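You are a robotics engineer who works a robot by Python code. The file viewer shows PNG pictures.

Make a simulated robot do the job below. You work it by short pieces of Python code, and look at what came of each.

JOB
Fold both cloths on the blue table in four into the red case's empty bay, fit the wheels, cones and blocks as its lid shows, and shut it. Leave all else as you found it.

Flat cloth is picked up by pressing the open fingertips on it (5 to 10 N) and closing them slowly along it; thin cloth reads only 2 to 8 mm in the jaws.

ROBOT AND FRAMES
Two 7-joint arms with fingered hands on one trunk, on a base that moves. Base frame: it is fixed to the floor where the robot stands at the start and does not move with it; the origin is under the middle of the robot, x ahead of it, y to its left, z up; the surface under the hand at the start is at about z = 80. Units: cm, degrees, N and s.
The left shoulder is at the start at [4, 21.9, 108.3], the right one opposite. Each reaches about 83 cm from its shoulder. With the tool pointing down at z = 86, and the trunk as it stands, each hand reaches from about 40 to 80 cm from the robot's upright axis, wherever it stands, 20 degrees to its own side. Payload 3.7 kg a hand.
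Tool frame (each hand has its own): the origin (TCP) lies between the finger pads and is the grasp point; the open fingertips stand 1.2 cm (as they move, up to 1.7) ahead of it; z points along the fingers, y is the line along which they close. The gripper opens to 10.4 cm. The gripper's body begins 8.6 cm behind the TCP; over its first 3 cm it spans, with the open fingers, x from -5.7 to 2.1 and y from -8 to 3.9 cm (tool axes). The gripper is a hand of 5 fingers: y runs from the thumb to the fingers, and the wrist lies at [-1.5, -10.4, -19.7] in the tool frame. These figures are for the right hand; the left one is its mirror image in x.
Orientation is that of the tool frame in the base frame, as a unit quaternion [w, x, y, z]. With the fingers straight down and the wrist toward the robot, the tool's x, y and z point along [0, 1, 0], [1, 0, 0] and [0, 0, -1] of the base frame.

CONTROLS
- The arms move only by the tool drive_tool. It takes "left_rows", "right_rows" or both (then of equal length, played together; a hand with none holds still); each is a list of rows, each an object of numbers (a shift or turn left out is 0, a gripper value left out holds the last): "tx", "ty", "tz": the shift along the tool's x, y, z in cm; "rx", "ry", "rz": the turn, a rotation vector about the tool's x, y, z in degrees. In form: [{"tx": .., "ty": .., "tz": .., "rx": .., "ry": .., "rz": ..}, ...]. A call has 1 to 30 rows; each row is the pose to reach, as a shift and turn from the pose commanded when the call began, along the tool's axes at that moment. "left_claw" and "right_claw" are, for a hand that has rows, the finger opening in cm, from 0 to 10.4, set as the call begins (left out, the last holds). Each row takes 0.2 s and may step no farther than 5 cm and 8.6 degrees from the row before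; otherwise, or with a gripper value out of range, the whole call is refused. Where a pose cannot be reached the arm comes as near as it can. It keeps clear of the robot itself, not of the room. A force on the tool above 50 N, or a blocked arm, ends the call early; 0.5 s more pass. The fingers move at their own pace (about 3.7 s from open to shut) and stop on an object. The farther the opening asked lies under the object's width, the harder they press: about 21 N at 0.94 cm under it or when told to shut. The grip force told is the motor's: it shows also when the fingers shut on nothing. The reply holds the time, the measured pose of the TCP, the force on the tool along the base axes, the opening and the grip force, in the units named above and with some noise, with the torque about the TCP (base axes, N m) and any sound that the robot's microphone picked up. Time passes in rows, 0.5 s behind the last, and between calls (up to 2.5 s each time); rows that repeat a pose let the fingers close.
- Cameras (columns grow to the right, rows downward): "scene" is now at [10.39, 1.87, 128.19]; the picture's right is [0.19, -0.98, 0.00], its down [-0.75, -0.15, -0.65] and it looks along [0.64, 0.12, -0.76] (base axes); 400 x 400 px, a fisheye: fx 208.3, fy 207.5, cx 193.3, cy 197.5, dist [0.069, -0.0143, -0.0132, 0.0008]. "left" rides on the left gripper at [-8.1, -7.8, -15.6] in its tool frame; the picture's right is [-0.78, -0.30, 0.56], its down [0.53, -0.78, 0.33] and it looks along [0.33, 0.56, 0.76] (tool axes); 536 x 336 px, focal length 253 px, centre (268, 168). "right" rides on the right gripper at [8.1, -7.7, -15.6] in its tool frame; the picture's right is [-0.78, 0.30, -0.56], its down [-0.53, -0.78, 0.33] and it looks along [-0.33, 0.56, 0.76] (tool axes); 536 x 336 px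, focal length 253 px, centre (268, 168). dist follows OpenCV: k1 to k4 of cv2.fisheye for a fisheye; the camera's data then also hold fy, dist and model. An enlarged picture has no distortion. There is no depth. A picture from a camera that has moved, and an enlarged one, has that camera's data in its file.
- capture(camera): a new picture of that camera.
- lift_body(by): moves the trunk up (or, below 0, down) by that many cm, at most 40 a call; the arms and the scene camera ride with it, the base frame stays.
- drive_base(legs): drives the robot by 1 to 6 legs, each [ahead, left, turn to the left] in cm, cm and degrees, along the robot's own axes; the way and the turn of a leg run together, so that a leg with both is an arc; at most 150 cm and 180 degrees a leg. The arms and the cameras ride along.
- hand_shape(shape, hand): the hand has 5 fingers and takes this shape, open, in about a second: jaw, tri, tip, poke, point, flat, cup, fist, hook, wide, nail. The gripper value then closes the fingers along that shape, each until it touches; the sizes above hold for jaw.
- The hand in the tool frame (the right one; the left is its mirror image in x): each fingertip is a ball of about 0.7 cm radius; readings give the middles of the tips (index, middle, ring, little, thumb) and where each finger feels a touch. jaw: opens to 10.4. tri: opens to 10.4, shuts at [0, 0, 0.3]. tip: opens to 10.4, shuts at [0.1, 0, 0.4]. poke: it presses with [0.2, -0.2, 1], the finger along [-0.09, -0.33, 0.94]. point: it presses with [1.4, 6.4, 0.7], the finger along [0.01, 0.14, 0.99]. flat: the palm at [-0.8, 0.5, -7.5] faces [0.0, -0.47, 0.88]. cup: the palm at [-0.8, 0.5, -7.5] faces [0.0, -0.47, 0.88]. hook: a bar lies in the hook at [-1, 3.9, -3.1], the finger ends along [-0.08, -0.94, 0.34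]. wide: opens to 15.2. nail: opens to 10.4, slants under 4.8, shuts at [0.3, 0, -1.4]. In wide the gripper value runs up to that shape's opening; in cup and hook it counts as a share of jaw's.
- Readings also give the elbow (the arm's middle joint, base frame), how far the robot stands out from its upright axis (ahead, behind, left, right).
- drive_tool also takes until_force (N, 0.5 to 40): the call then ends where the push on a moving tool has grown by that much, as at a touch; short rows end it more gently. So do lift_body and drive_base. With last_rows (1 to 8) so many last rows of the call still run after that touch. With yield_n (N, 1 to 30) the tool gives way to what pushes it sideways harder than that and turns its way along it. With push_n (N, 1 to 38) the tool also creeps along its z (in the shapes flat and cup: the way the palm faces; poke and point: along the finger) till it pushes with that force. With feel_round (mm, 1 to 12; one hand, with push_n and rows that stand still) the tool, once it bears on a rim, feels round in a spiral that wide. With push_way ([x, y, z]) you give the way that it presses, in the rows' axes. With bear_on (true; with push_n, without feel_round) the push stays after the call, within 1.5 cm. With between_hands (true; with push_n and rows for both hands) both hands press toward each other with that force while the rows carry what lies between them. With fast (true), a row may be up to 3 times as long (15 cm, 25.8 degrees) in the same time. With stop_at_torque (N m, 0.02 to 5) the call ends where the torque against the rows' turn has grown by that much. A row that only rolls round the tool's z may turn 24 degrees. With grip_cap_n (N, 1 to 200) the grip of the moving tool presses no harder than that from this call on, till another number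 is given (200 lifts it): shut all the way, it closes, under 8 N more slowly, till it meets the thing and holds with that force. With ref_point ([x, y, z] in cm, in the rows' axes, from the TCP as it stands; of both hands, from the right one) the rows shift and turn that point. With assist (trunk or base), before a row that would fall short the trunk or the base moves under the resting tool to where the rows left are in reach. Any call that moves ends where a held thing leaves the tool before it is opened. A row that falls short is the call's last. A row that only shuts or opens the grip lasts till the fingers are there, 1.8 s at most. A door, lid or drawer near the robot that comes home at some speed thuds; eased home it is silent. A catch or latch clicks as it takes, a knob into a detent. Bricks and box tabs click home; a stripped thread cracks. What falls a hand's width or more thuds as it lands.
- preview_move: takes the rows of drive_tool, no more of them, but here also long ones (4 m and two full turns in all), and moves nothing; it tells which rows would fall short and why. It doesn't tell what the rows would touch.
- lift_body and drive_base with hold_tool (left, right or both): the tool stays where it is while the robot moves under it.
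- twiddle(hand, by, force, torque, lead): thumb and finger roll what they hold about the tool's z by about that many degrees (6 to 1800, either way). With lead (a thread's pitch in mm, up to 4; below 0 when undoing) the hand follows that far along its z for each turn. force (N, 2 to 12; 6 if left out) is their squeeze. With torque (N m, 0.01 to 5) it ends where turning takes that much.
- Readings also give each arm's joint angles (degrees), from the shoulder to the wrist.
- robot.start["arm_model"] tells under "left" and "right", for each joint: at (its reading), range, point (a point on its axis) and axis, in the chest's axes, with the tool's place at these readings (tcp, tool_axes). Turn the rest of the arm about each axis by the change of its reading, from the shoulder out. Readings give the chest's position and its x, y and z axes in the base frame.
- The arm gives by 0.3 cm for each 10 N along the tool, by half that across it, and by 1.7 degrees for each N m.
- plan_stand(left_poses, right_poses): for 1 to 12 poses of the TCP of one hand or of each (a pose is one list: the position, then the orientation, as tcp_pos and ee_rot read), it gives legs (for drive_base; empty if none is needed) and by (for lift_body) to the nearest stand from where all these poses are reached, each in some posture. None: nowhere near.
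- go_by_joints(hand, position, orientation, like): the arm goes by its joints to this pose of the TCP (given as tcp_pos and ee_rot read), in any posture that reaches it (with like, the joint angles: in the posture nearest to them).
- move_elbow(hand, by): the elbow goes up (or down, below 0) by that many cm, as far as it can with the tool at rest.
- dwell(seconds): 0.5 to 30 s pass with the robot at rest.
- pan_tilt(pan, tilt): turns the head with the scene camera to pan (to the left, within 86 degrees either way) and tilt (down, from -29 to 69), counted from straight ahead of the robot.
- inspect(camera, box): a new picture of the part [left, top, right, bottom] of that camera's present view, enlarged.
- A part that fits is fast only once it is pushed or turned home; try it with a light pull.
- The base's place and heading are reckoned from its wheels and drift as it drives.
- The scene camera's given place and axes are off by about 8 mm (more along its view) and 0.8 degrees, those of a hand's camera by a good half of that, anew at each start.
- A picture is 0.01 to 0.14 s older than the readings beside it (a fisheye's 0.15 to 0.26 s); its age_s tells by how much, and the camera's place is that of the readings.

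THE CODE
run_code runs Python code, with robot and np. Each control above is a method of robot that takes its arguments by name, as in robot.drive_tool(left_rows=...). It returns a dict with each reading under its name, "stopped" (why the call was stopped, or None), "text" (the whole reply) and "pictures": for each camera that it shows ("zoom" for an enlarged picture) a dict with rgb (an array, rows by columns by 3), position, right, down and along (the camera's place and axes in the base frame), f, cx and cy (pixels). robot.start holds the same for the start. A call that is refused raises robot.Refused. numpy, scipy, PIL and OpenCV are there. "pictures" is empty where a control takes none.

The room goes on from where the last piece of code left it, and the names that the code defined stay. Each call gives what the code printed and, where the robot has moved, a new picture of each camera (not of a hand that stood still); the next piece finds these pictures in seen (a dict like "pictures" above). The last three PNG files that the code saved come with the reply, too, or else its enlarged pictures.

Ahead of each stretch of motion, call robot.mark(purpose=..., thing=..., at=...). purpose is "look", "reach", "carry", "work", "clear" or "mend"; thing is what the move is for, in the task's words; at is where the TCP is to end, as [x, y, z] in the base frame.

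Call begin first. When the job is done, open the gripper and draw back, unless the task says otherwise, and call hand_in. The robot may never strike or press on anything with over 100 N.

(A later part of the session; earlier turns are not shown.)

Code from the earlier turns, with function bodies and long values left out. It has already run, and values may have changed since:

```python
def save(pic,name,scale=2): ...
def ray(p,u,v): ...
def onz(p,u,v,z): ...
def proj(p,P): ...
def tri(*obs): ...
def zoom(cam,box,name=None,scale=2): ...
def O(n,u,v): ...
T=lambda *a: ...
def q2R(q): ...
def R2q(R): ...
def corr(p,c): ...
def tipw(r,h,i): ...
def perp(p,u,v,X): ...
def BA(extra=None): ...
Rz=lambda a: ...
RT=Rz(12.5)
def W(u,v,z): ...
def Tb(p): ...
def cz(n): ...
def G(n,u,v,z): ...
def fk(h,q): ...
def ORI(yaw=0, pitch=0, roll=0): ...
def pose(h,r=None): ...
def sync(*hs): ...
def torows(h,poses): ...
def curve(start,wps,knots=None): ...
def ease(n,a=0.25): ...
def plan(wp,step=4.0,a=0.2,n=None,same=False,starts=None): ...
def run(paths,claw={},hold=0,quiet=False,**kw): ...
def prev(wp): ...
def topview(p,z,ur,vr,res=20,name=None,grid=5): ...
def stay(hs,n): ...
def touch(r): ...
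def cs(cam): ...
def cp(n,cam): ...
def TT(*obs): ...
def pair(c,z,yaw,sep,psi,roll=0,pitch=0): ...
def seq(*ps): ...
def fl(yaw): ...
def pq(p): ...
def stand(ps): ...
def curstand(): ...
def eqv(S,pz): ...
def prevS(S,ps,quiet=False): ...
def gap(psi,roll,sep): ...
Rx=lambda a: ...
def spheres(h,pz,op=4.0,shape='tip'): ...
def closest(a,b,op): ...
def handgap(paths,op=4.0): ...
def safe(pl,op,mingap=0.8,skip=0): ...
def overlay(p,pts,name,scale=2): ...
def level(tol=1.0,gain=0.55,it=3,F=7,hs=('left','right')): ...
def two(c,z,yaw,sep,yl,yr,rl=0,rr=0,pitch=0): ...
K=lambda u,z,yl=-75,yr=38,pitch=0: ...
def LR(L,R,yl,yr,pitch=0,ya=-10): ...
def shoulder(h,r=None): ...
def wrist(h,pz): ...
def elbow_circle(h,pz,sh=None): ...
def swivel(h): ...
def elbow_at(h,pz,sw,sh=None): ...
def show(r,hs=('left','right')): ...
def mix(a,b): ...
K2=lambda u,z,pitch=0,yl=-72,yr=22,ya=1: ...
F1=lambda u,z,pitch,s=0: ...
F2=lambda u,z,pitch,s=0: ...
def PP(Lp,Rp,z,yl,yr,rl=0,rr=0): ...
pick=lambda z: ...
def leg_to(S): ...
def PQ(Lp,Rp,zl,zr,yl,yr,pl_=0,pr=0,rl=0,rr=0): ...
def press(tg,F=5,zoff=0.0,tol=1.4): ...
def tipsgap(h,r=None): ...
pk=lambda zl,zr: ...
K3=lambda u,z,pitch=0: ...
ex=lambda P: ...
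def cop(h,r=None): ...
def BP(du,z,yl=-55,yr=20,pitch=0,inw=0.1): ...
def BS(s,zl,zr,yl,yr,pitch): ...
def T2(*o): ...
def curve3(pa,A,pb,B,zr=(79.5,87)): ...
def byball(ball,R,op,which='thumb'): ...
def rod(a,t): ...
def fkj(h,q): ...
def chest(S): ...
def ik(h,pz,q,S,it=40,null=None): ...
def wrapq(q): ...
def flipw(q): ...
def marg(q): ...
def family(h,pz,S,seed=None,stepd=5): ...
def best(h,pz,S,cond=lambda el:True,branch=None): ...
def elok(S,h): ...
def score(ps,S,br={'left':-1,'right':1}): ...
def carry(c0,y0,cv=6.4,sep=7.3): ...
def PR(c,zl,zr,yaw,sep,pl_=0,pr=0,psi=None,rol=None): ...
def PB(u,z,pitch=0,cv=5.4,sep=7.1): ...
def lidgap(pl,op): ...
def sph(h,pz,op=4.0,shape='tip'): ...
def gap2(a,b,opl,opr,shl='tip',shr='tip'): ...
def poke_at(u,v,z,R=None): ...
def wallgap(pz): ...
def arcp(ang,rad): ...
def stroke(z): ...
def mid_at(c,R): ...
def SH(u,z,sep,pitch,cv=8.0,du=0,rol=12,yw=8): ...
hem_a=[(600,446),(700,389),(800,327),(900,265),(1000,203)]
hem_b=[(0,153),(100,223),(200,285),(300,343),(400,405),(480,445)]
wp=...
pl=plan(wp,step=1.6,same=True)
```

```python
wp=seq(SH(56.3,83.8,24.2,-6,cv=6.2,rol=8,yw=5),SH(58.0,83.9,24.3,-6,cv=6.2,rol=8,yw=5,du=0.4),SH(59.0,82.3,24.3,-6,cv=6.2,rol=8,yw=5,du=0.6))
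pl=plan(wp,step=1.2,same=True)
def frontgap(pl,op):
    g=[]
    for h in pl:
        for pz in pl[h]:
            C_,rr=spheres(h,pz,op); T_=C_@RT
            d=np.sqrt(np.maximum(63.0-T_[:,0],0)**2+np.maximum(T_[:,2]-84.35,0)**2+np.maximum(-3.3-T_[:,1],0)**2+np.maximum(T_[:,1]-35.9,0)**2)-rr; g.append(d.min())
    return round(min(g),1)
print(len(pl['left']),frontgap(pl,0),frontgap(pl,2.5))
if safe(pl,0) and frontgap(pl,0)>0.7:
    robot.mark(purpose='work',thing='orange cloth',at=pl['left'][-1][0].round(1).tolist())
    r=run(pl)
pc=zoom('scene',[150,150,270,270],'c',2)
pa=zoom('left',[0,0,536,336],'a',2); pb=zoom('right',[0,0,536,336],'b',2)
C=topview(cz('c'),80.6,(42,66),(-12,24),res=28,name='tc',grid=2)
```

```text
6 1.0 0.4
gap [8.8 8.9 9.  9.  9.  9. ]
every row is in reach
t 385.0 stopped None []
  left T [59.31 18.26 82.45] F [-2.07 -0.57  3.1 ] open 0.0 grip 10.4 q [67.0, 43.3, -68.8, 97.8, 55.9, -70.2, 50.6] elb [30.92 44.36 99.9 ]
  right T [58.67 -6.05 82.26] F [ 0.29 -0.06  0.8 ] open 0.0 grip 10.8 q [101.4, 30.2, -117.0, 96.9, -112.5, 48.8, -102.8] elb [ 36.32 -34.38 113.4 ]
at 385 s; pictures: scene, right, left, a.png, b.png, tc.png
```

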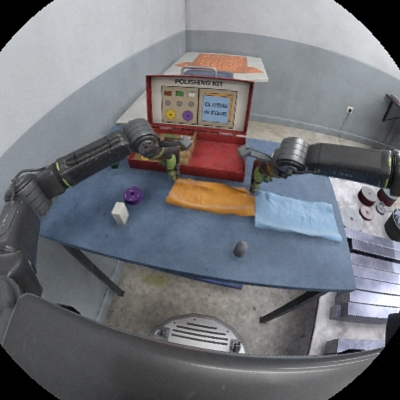

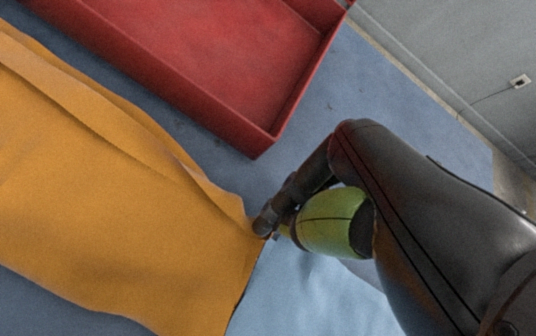

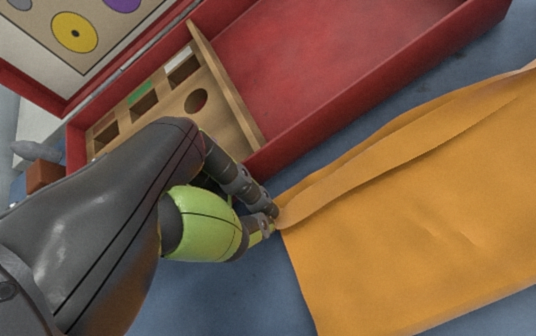

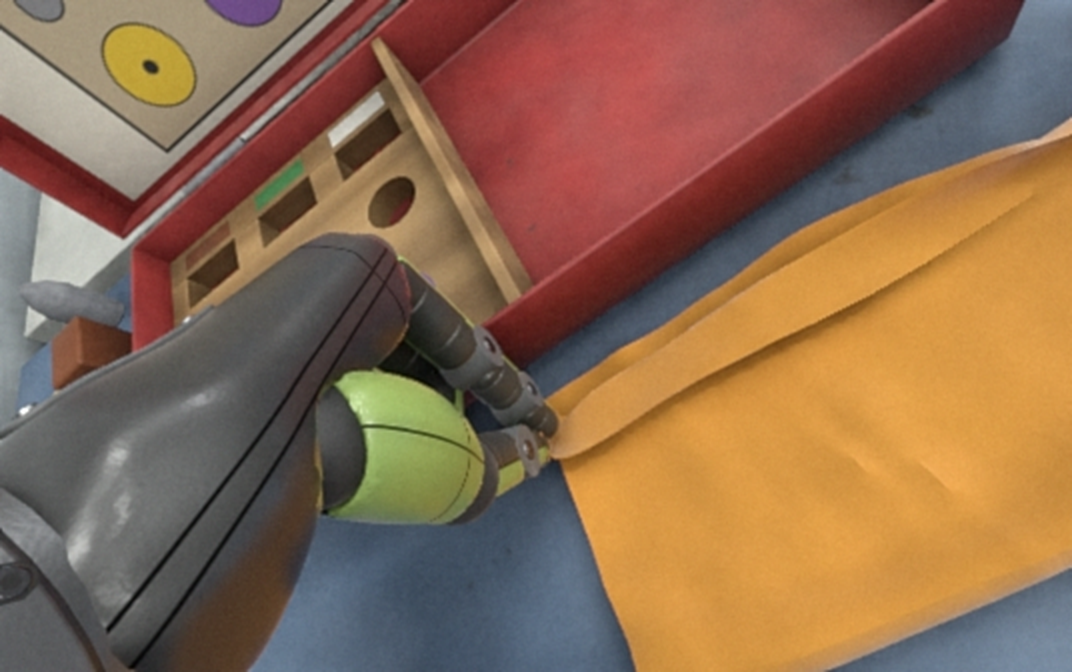

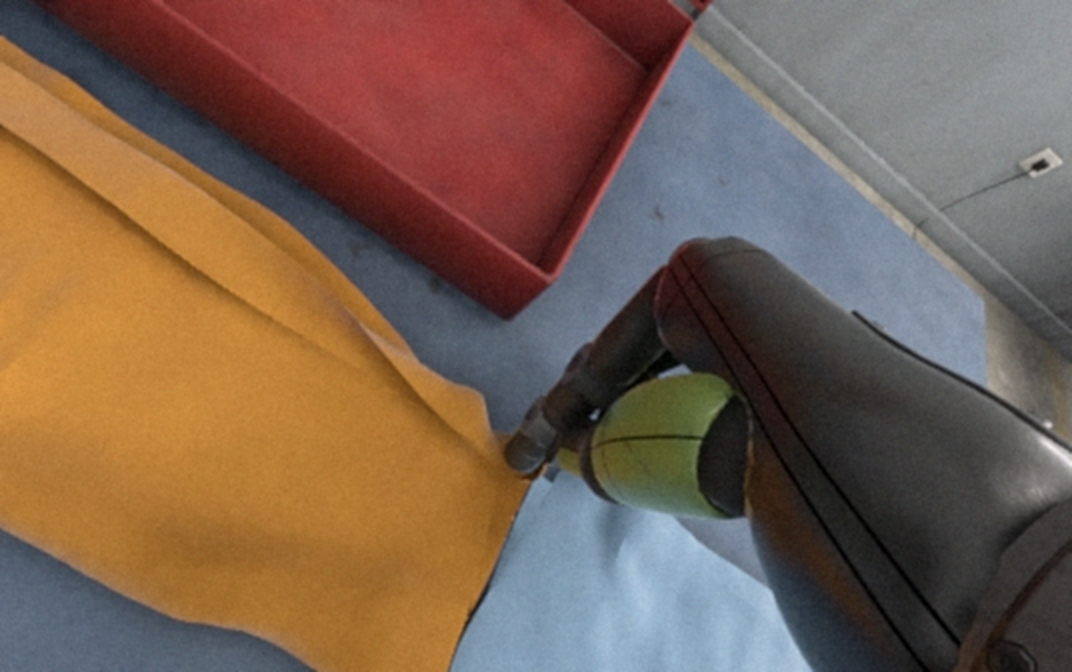

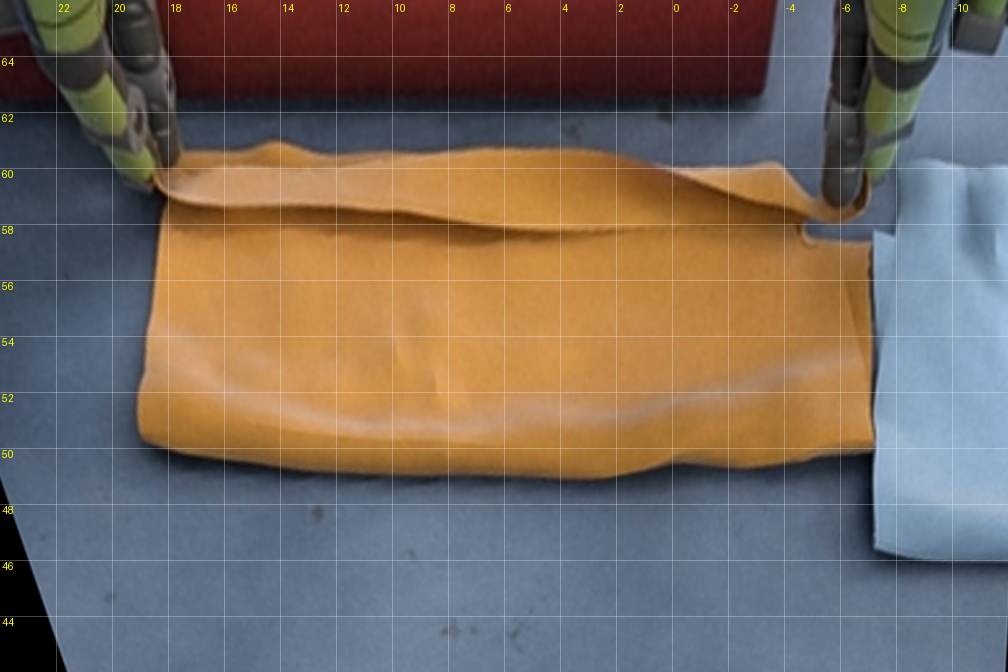

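```python
sync()
K=dict(cv=6.1,rol=8,yw=5)
wp=seq(SH(56.6,85.4,24.1,-4,**K),SH(52.0,89.2,24.0,-1,**K),SH(46.5,91.0,24.0,3,**K),SH(42.8,89.8,24.0,5,**K),SH(44.6,88.2,24.0,4,**K),SH(49.0,86.6,24.0,0,**K),SH(52.6,84.4,24.0,-3,**K),SH(54.7,82.5,24.0,-5,**K))
pl=plan(wp,step=2.0,same=True)
print(len(pl['left']))
sw=swivel('left'); print(sw,max(elbow_at('left',p,80)[1] for p in pl['left']))
if safe(pl,0):
    robot.mark(purpose='mend',thing='orange cloth',at=pl['left'][-1][0].round(1).tolist())
    r=run(pl)
pc=zoom('scene',[150,150,270,270],'c',2)
pa=zoom('left',[0,0,536,336],'a',2); pb=zoom('right',[0,0,536,336],'b',2)
C=topview(cz('c'),80.6,(42,66),(-12,24),res=28,name='tc',grid=2)
```

```text
26
74.89229589368446 51.20829048767232
gap [9.  8.9 8.9 8.9 8.9 8.9 8.9 9.  9.  9.  9.1 9.2 9.2 9.3 9.3 9.3 9.2 9.1 9.  9.  8.9 8.9 8.8 8.8 8.8 8.8]
every row is in reach
t 390.6 stopped None []
  left T [54.72 18.11 82.43] F [ 0.15 -0.24  1.7 ] open 0.0 grip 5.3 q [65.0, 48.8, -69.4, 109.7, 53.8, -71.4, 57.1] elb [28.75 46.48 99.9 ]
  right T [54.75 -5.88 82.56] F [ 0.27 -0.16  0.6 ] open 0.0 grip 10.9 q [103.0, 33.4, -117.9, 107.8, -120.0, 51.5, -92.9] elb [ 35.35 -35.91 114.01]
at 391 s; pictures: scene, right, left, a.png, b.png, tc.png
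```

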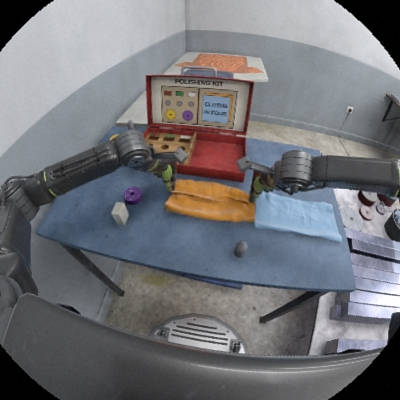

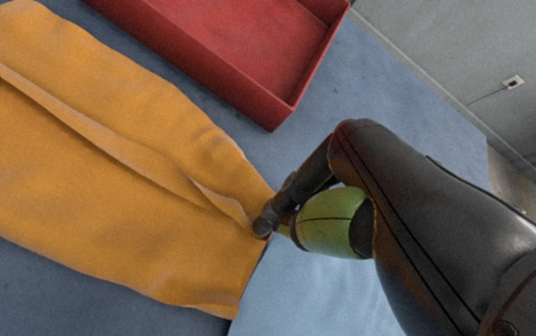

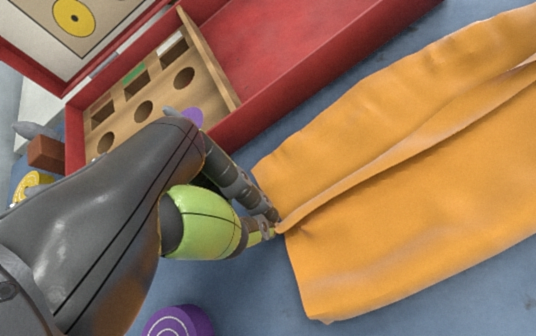

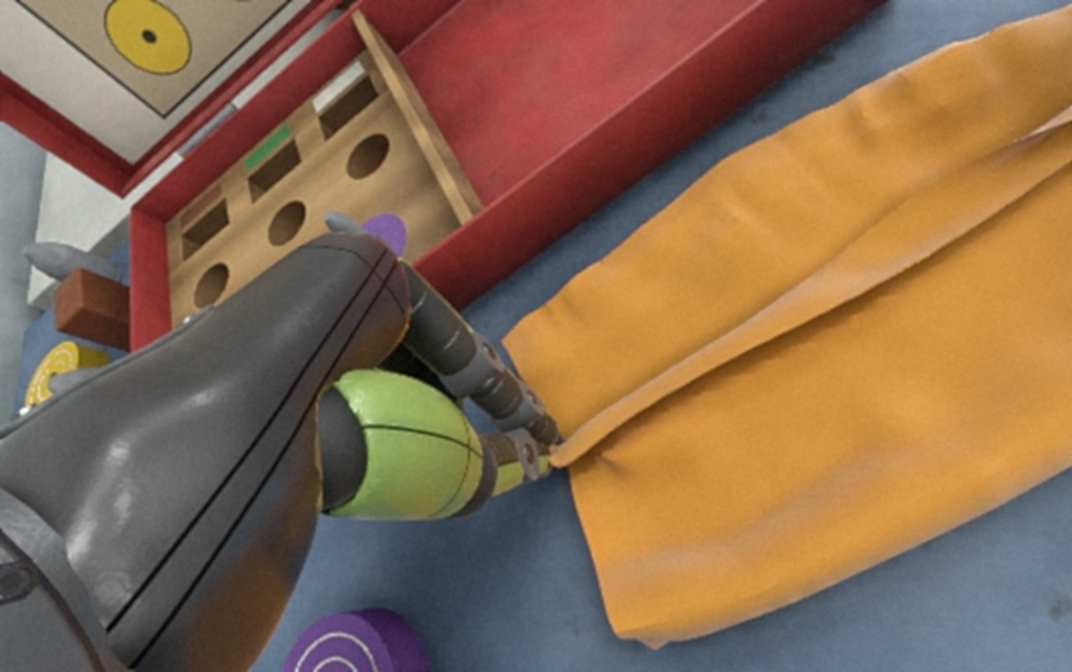

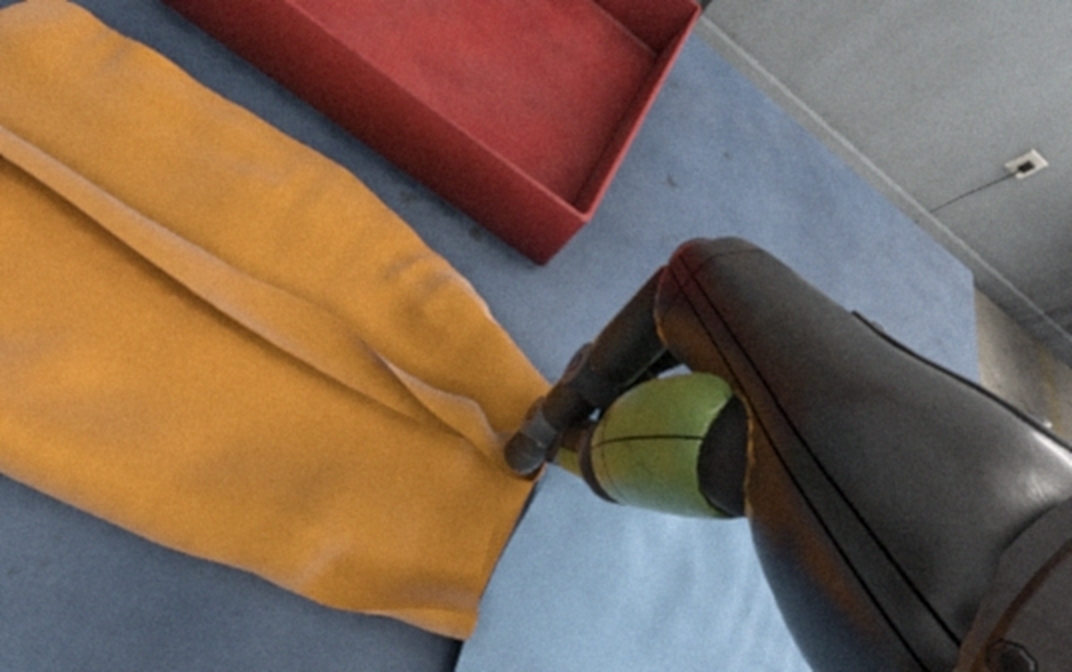

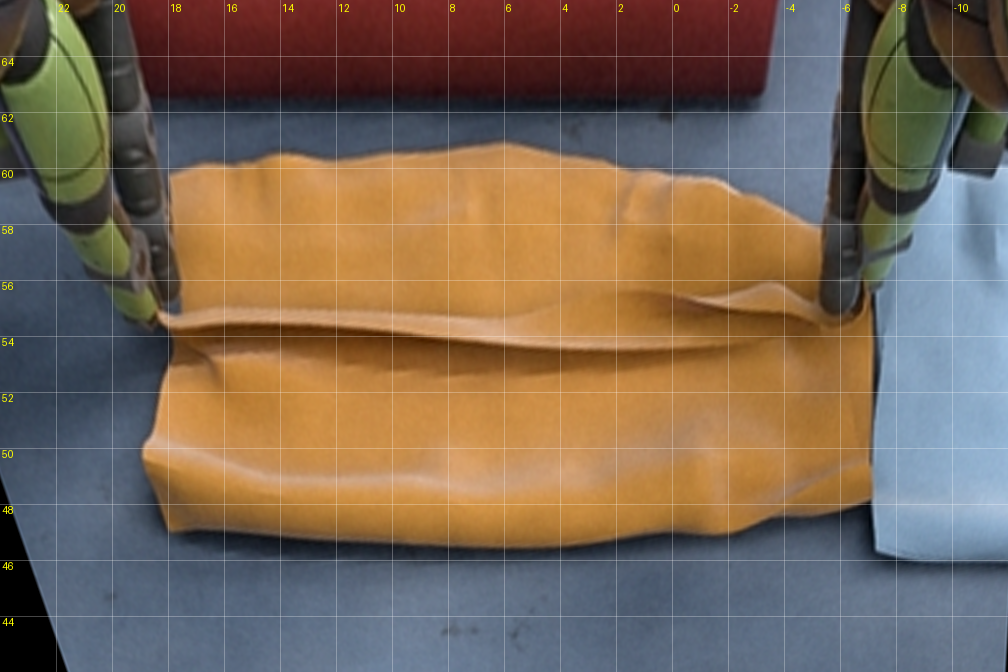

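```python
K=dict(cv=6.1,rol=8,yw=5)
a=plan(seq(SH(55.3,82.2,24.0,-4,**K),SH(56.4,81.9,24.0,-1,**K)),n=6,a=0.1,same=True)
st={h:a[h][-1] for h in a}
b=plan(seq(SH(58.0,81.8,23.8,4,**K),SH(58.8,83.2,23.8,8,**K),SH(57.5,87.5,24,8,**K)),step=1.3,a=0.15,same=True,starts=st)
pl={h:a[h]+b[h] for h in a}
print(len(pl['left']),frontgap(pl,2.8))
if safe(pl,2.8) and frontgap(pl,2.8)>1.0:
    robot.mark(purpose='clear',thing='orange cloth',at=pl['left'][-1][0].round(1).tolist())
    r=run(pl,claw={'left':2.8,'right':2.8},grip_cap_n=200)
pc=zoom('scene',[150,150,270,270],'c',2)
pa=zoom('left',[0,0,536,336],'a',2); pb=zoom('right',[0,0,536,336],'b',2)
C=topview(cz('c'),80.6,(42,66),(-12,24),res=28,name='tc',grid=2)
```

```text
16 1.3
gap [8.8 8.8 8.9 8.9 9.  9.  9.  9.  9.  9.1 9.2 9.3 9.3 9.4 9.4 9.4]
every row is in reach
t 394.2 stopped None []
  left T [57.54 18.19 87.34] F [ 0.08 -0.12 -0.3 ] open 2.84 grip 0.0 q [65.0, 50.8, -65.8, 114.0, 44.7, -67.4, 59.4] elb [ 28.11  47.34 100.49]
  right T [57.59 -5.93 87.52] F [ 0.48 -0.62  0.8 ] open 2.87 grip 0.0 q [105.4, 35.7, -115.8, 111.9, -133.3, 54.0, -85.8] elb [ 34.5  -37.04 115.1 ]
at 394 s; pictures: scene, right, left, a.png, b.png, tc.png
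```

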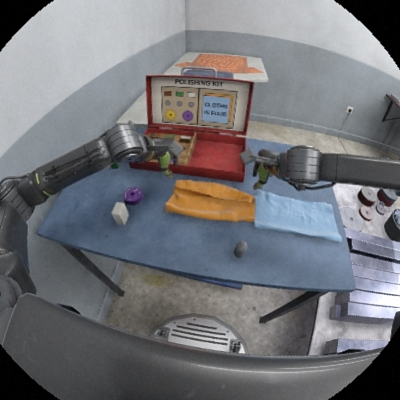

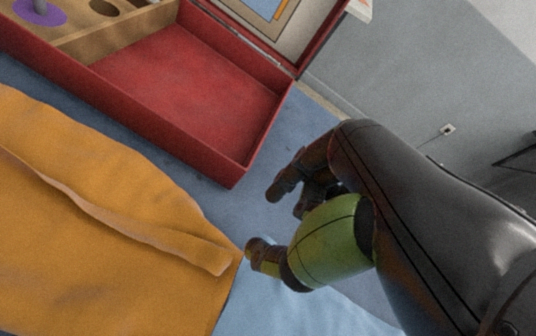

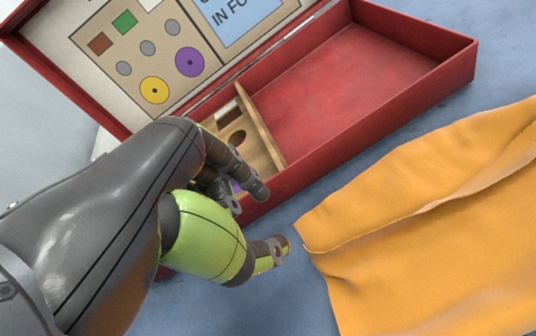

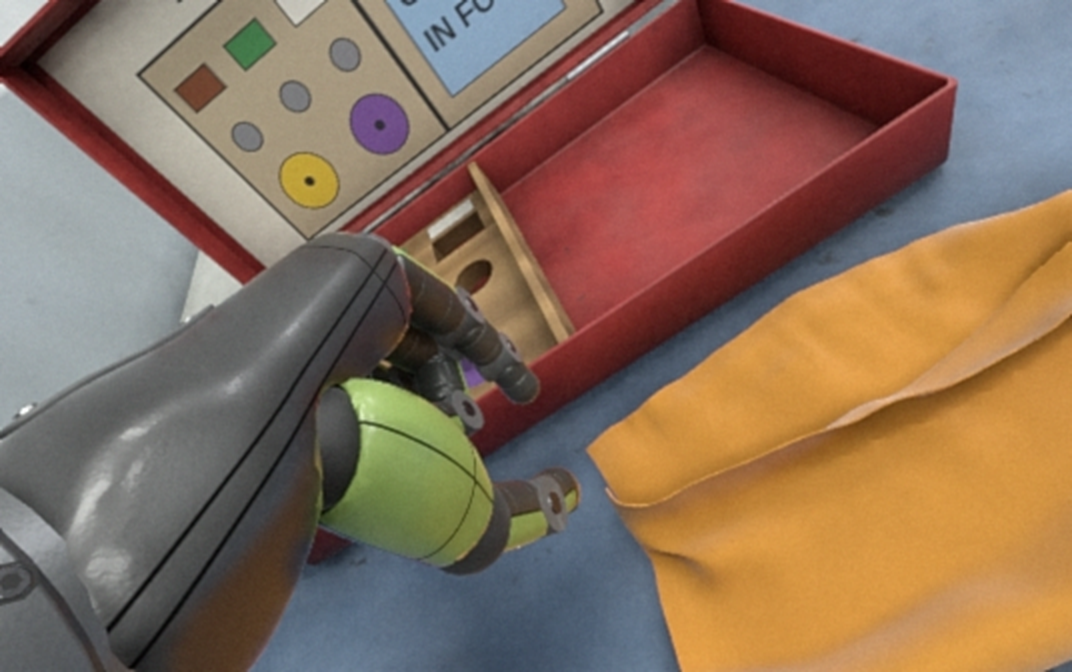

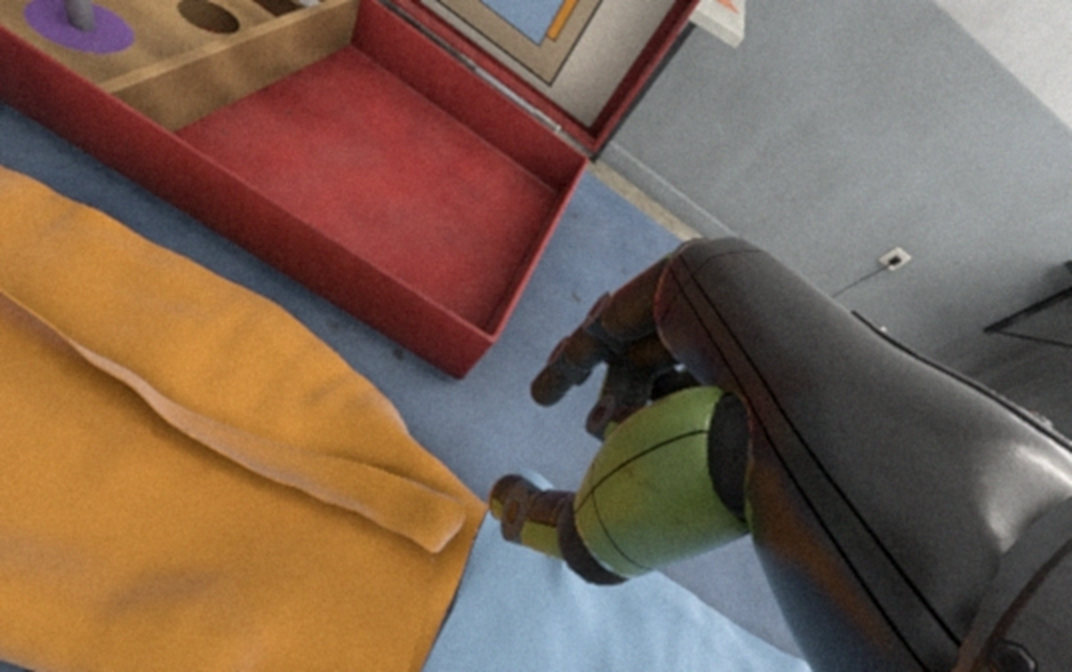

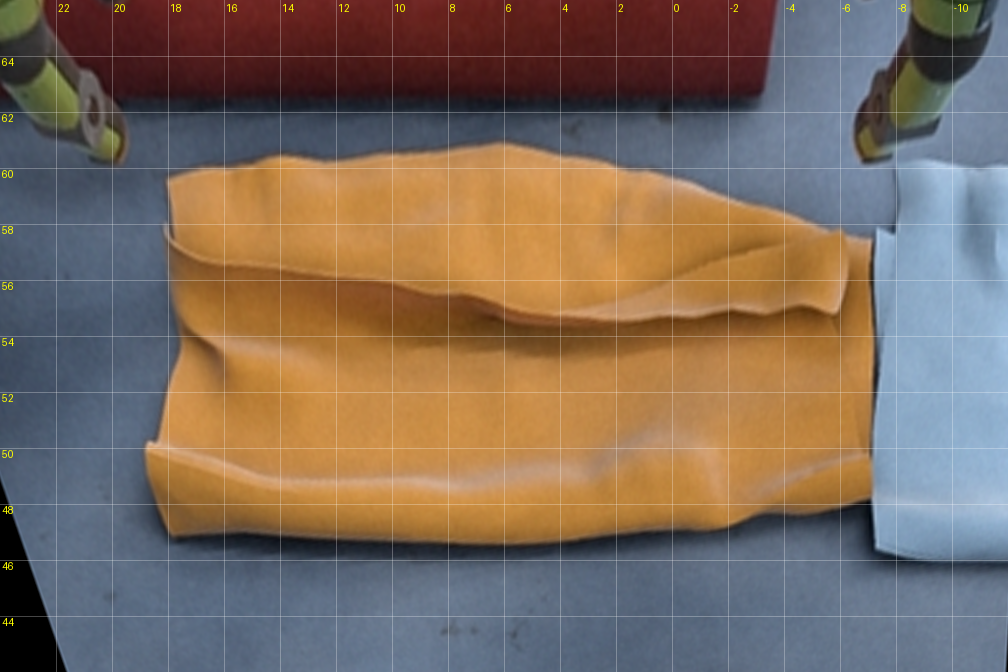

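```python
pa=zoom('left',[280,70,536,290],'a',2); pb=zoom('right',[0,90,270,336],'b',2); pc=zoom('scene',[160,165,262,235],'c',2)
```

```text
at 394 s; pictures: a.png, b.png, c.png
```

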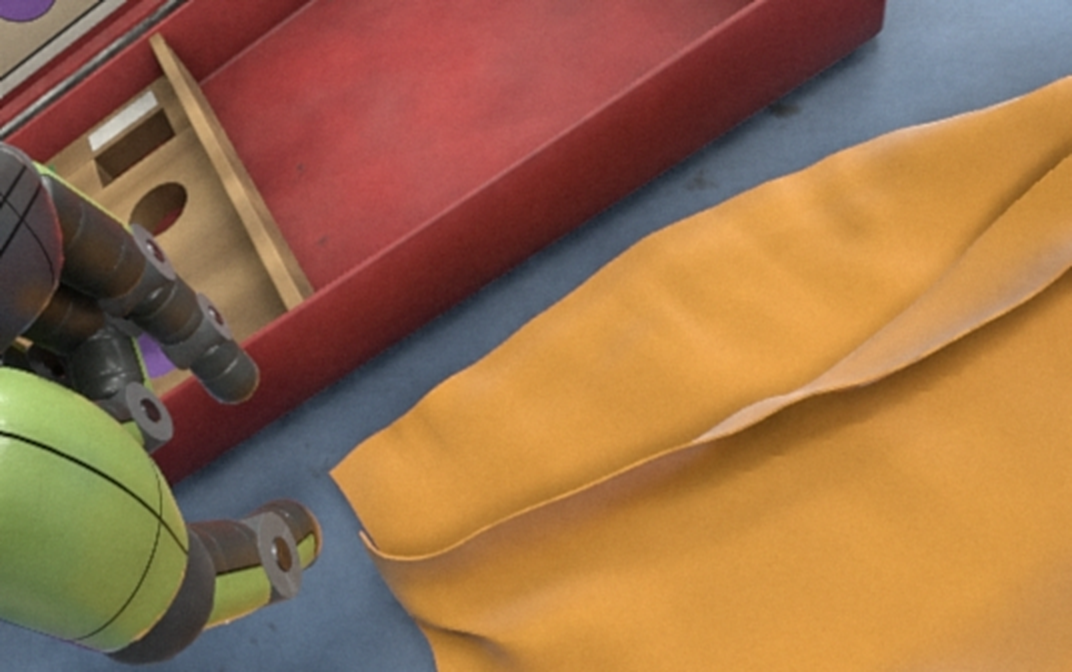

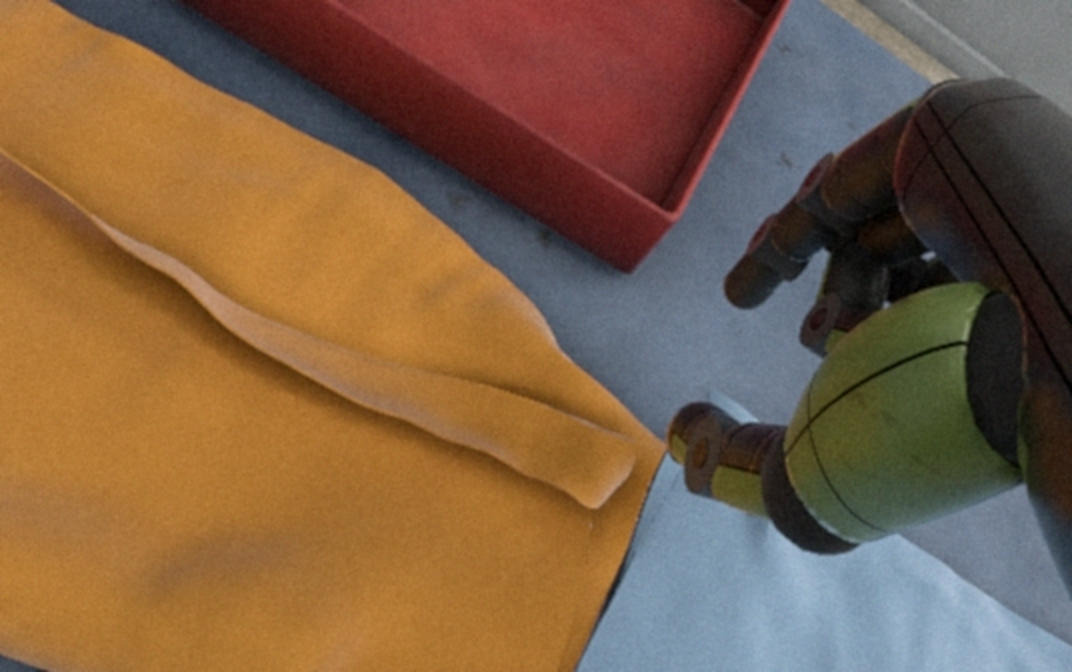

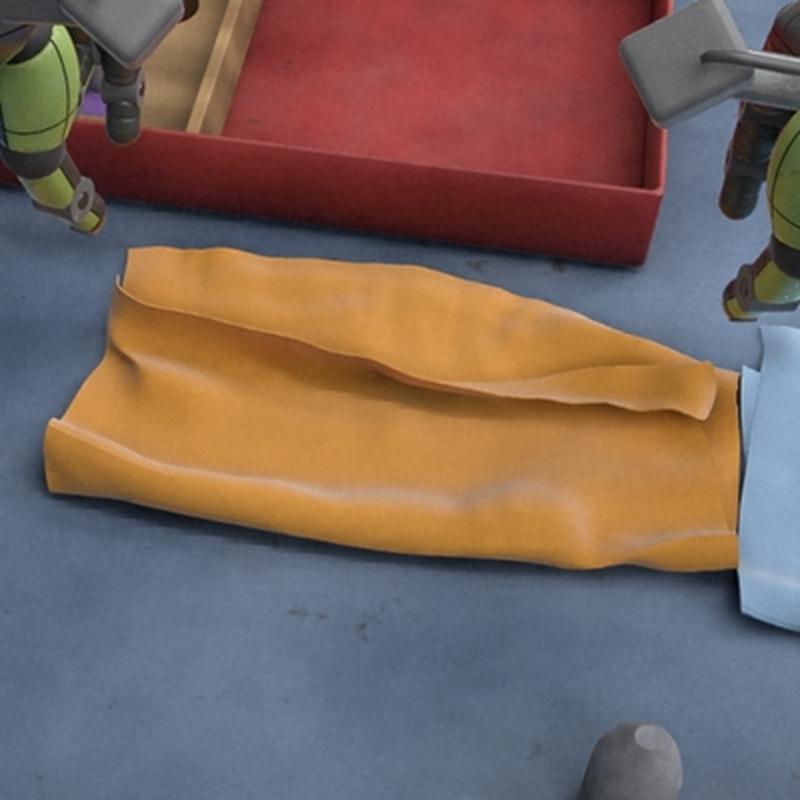

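```python
print('TR corner',T2(('b',596,508),('c',706,421)))
print('ridge R',T2(('b',633,440),('c',713,364)))
print('TL corner',T2(('a',361,532),('c',118,276)))
print('BL corner',T2(('a',330,472),('c',128,248)))
print('mid cross',T2(('a',693,442),('b',92,216)))
hb=np.array([(0,150),(45,182),(92,217),(130,252),(180,285),(230,330),(290,368),(350,402),(400,420),(450,440),(500,460),(550,485),(596,508)])/2
hc=np.array([(130,295),(180,313),(250,330),(310,347),(370,362),(420,385),(480,394),(540,401),(600,404),(650,410),(680,412),(706,421)])/2
ha=np.array([(385,555),(430,556),(500,522),(600,480),(693,442),(740,432),(800,398),(865,385),(930,350),(1000,313),(1070,268)])/2
print(curve3(cz('b'),hb,cz('c'),hc)); print(curve3(cz('a'),ha,cz('c'),hc))
```

```text
TR corner (array([54.94, -5.94, 80.43]), [0.0, 0.0])
ridge R (array([56.97, -5.93, 81.46]), [0.04, 0.04])
TL corner (array([57.04, 17.81, 81.69]), [0.02, 0.02])
BL corner (array([59.91, 18.19, 80.34]), [0.02, 0.02])
mid cross (array([54.67,  9.48, 82.2 ]), [0.11, 0.11])
[[55.4 12.6 81.5  0.3]
 [55.2 11.3 81.5  0.1]
 [55.   9.9 81.4  0.3]
 [54.6  8.5 81.6  0.2]
 [54.6  7.1 81.5  0.3]
 [54.3  5.5 81.1  0.1]
 [54.2  3.7 81.   0.2]
 [54.1  1.8 81.1  0.1]
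 [54.4  0.5 80.8  0.4]
 [54.5 -1.  80.9  0.2]
 [54.7 -2.6 80.8  0.1]
 [54.7 -4.2 80.9  0.2]
 [54.9 -5.9 80.4  0.2]]
[[56.2 17.5 81.5  5.3]
 [55.1 16.3 82.6  0.3]
 [55.3 14.4 81.9  0.2]
 [55.  11.7 81.9  0.3]
 [54.7  9.4 81.7  0.2]
 [54.3  8.5 82.   0.2]
 [54.5  6.8 81.4  0.1]
 [54.1  5.6 81.4  0.1]
 [54.1  3.9 81.   0.1]
 [54.1  2.3 81.1  0.2]
 [54.2  0.5 81.   0.1]]
at 394 s; pictures: none, as the robot has not moved
```

```python
S0=curstand(); print(S0)
def TRp(u,v,z,yaw,pitch=20,roll=6,op=2.85): return byball((u,v,z),ORI(yaw,pitch,roll),op)
for yaw in (0,-20,-40):
  for pitch in (12,20):
    print(yaw,pitch,[best('right',TRp(u,v,81.35,yaw,pitch),S0,branch=1) for u,v in ((53.6,7),(56.6,-5))])
```

```text
[  4.02   2.11   0.3  108.79]
0 12 [(24, [99, 8, -119, 101, -140, 67, -63], [39.0, -22.0, 113.0]), (18, [104, 26, -126, 107, -146, 56, -67], [37.0, -32.0, 115.0])]
0 20 [(17, [105, 2, -129, 104, -147, 69, -49], [39.0, -19.0, 116.0]), (6, [110, 18, -140, 111, -158, 58, -46], [37.0, -29.0, 118.0])]
-20 12 [(26, [91, 4, -109, 95, -138, 89, -58], [40.0, -20.0, 109.0]), (25, [100, 20, -122, 105, -138, 75, -56], [38.0, -29.0, 113.0])]
-20 20 [(22, [93, 0, -115, 97, -142, 92, -51], [40.0, -18.0, 110.0]), (19, [102, 16, -128, 107, -145, 80, -47], [39.0, -27.0, 114.0])]
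-40 12 [(17, [94, -6, -113, 85, -124, 97, -44], [39.0, -15.0, 110.0]), (25, [98, 14, -118, 98, -129, 90, -46], [39.0, -26.0, 112.0])]
-40 20 [(12, [95, -11, -119, 84, -125, 100, -40], [39.0, -12.0, 111.0]), (21, [99, 9, -123, 99, -131, 94, -40], [39.0, -23.0, 113.0])]
at 394 s; pictures: none, as the robot has not moved
```

```python
pin=PR((53.3,5.7),81.4,81.4,-90,9.0,-0.6,-0.3)
poses=[pin,PR((53.3,5.7),96.5,96.5,-90,9.0),PR((54,5.5),96.5,96.5,-45,9.0),PB(58.5,93.6,0,6,9.0),PB(74.5,83.6,-7,sep=9.0),PB(78,83,-8,sep=9.0)]
for S in [(4,2.1,0.3),(10,2,0),(13,2,0),(16,2,4),(16,0,0),(16,-2,0),(16,-4,-4),(14,-2,-4)]:
    S=np.array(list(S)+[108.8]); print(S[:3],[score(p,S) for p in poses])
print(gap2(pin['left'],pin['right'],4.2,4.2))
```

```text
[4.  2.1 0.3] [[-99, 17], [-99, 18], [43, 33], [50, 35], [-99, -99], [-99, -99]]
[10.  2.  0.] [[33, 15], [23, 17], [46, 22], [34, 38], [43, 3], [-99, -99]]
[13.  2.  0.] [[37, 14], [27, 16], [46, 17], [27, 31], [49, 10], [41, 4]]
[16.  2.  4.] [[38, 13], [27, 18], [42, 10], [24, 21], [47, 22], [40, 11]]
[16.  0.  0.] [[39, 9], [28, 12], [38, 16], [20, 27], [57, 20], [50, 8]]
[16. -2.  0.] [[38, 7], [28, 9], [38, 19], [20, 29], [59, 21], [52, 9]]
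[16. -4. -4.] [[39, 1], [27, 3], [35, 25], [17, 34], [59, 18], [60, 3]]
[14. -2. -4.] [[37, 5], [26, 7], [39, 25], [21, 36], [60, 10], [55, -99]]
(3.4, (3, 3))
at 394 s; pictures: none, as the robot has not moved
```

```python
Rp=[TRp(55.5,1.5,86.5,-10,14),TRp(52.9,7.3,84.0,-22,20),TRp(53.2,7.0,81.6,-25,21),TRp(54.4,4.6,81.45,-25,21),TRp(55.2,1.5,81.45,-25,21)]
Lp=[(W(58.3,19.3,92.5),ORI(-10,7,-8)),(W(58.6,19.5,96),ORI(-18,5,-8)),(W(58.6,19.5,96.8),ORI(-21,4,-8)),(W(58.6,19.3,97),ORI(-23,4,-8)),(W(58.6,19,97),ORI(-25,4,-8))]
a=plan({'right':Rp[:3],'left':Lp[:3]},step=2.6,same=True)
b=plan({'right':Rp[3:],'left':Lp[3:]},step=0.9,same=True,starts={h:a[h][-1] for h in a})
pl={h:a[h]+b[h] for h in a}; print(len(a['left']),len(b['left']))
sw=swivel('left'); print(sw,elbow_at('left',pl['left'][-1],sw+5),frontgap(pl,2.85),lidgap(pl,2.85))
ok=safe(pl,2.85); print(ok)
```

```text
10 9
75.16904132787487 [ 29.28  47.68 108.75] 3.4 22.2
gap [8.9 7.4 5.8 4.7 4.4 5.4 6.6 7.3 7.8 7.8 7.8 7.7 7.6 7.6 7.8 8.  8.3 8.6 8.7]
every row is in reach
True
at 394 s; pictures: scene
```

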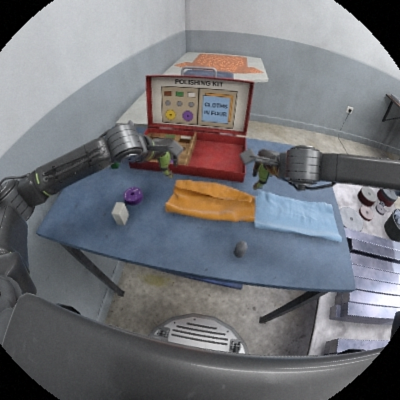

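```python
robot.mark(purpose='work',thing='orange cloth',at=pl['right'][-1][0].round(1).tolist())
r=run(pl)
pc=zoom('scene',[160,165,262,235],'c',2)
pa=zoom('left',[0,0,536,336],'a',2); pb=zoom('right',[100,100,400,336],'b',2)
```

```text
t 398.2 stopped None []
  right T [57.    0.71 82.61] F [ 0.01 -0.41  0.5 ] open 2.87 grip 0.2 q [94.7, 6.5, -117.2, 101.6, -142.1, 93.9, -48.0] elb [ 40.07 -21.69 110.4 ]
  left T [58.69 19.09 96.83] F [ 0.29 -0.06  0.  ] open 2.84 grip 0.1 q [78.0, 49.7, -60.8, 100.8, 76.4, -70.0, 25.2] elb [ 29.85  46.95 105.21]
at 398 s; pictures: scene, right, left, c.png, a.png, b.png
```

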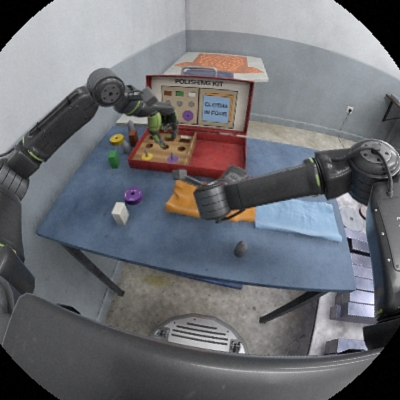

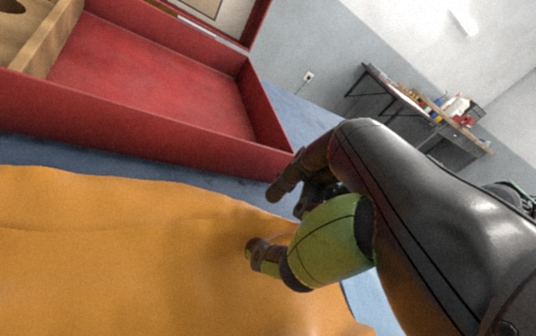

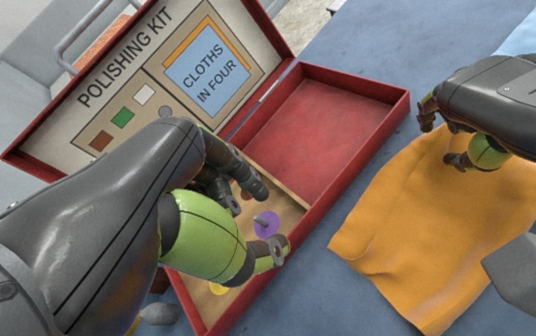

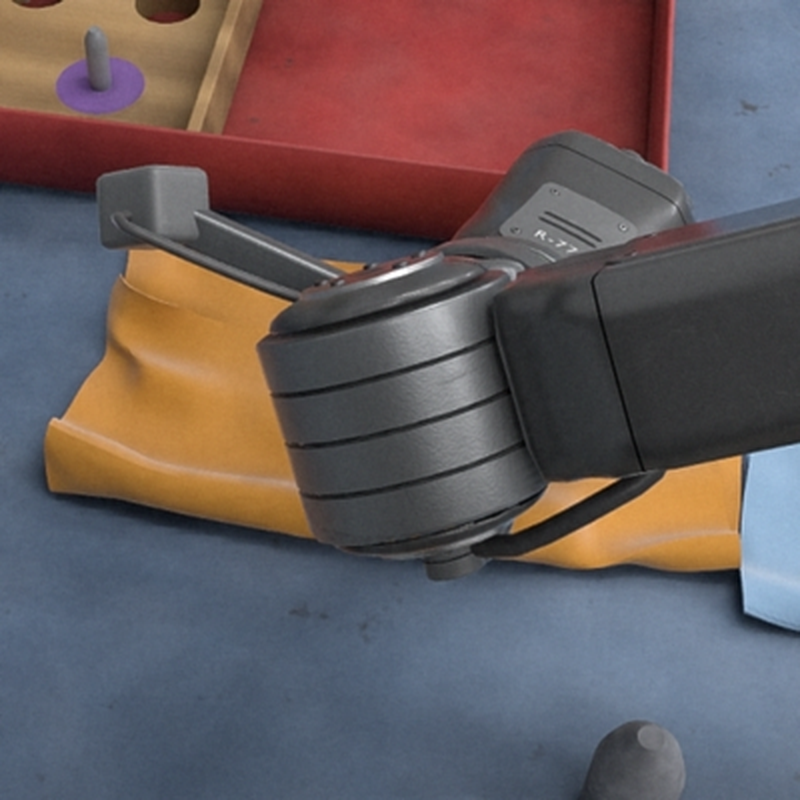

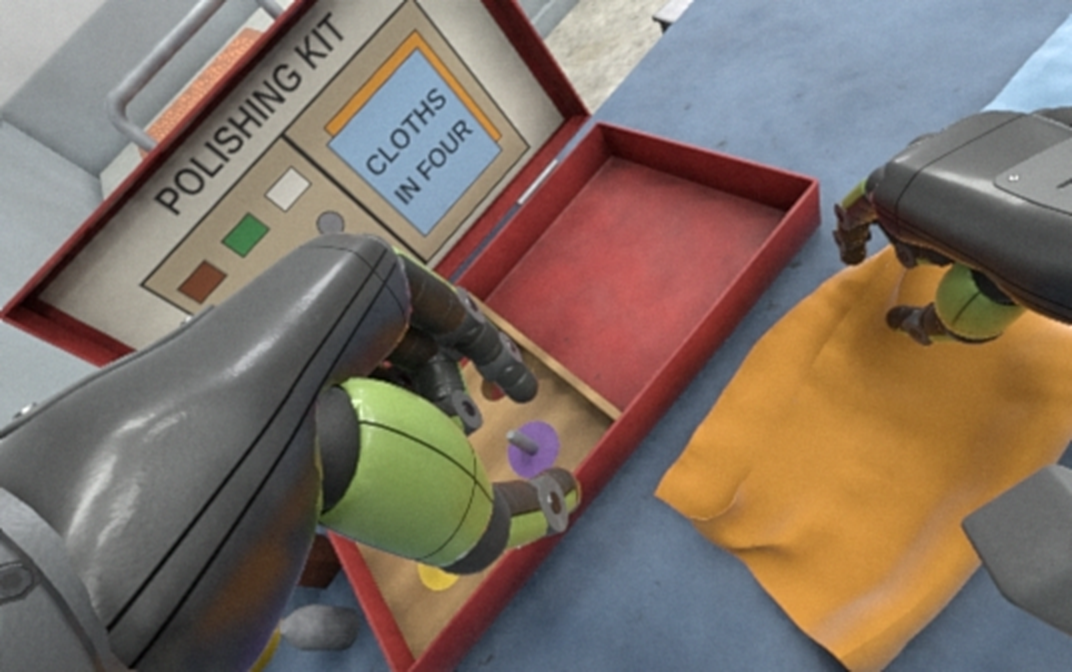

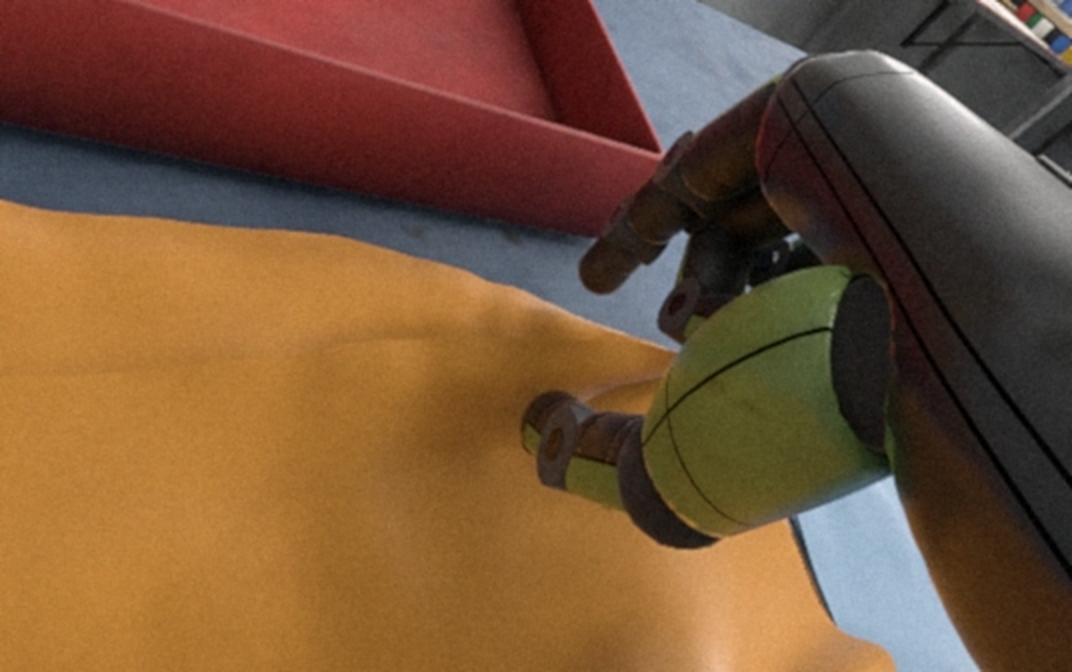

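```python
Rp=[TRp(56.0,-2.0,81.45,-25,21),TRp(56.7,-4.6,81.45,-25,21),TRp(58.5,-5.3,81.4,-25,20),TRp(59.3,-5.4,83.2,-26,17),TRp(57.0,-5.0,87.5,-30,12)]
a=plan({'right':Rp[:3]},step=0.95,a=0.12)
b=plan({'right':Rp[3:]},step=2.0,a=0.12,starts={'right':a['right'][-1]})
pl={'right':a['right']+b['right']}; print(len(pl['right']),frontgap(pl,2.85))
if safe(pl,2.85) and frontgap(pl,2.85)>1:
    robot.mark(purpose='work',thing='orange cloth',at=pl['right'][-1][0].round(1).tolist())
    r=run(pl)
pc=zoom('scene',[160,165,262,235],'c',2)
pa=zoom('left',[280,70,536,336],'a',2); pb=zoom('right',[0,0,536,336],'b',2)
A=topview(cz('a'),80.5,(42,66),(-12,24),res=28,name='ta',grid=2)
```

```text
16 2.4
gap min 8.84
every row is in reach
t 402.1 stopped None []
  right T [58.84 -6.05 88.28] F [ 0.35 -0.28  0.3 ] open 2.84 grip 0.0 q [103.6, 20.0, -112.6, 104.9, -129.0, 87.5, -57.4] elb [ 38.2  -29.07 115.19]
at 402 s; pictures: scene, right, a.png, b.png, ta.png
```

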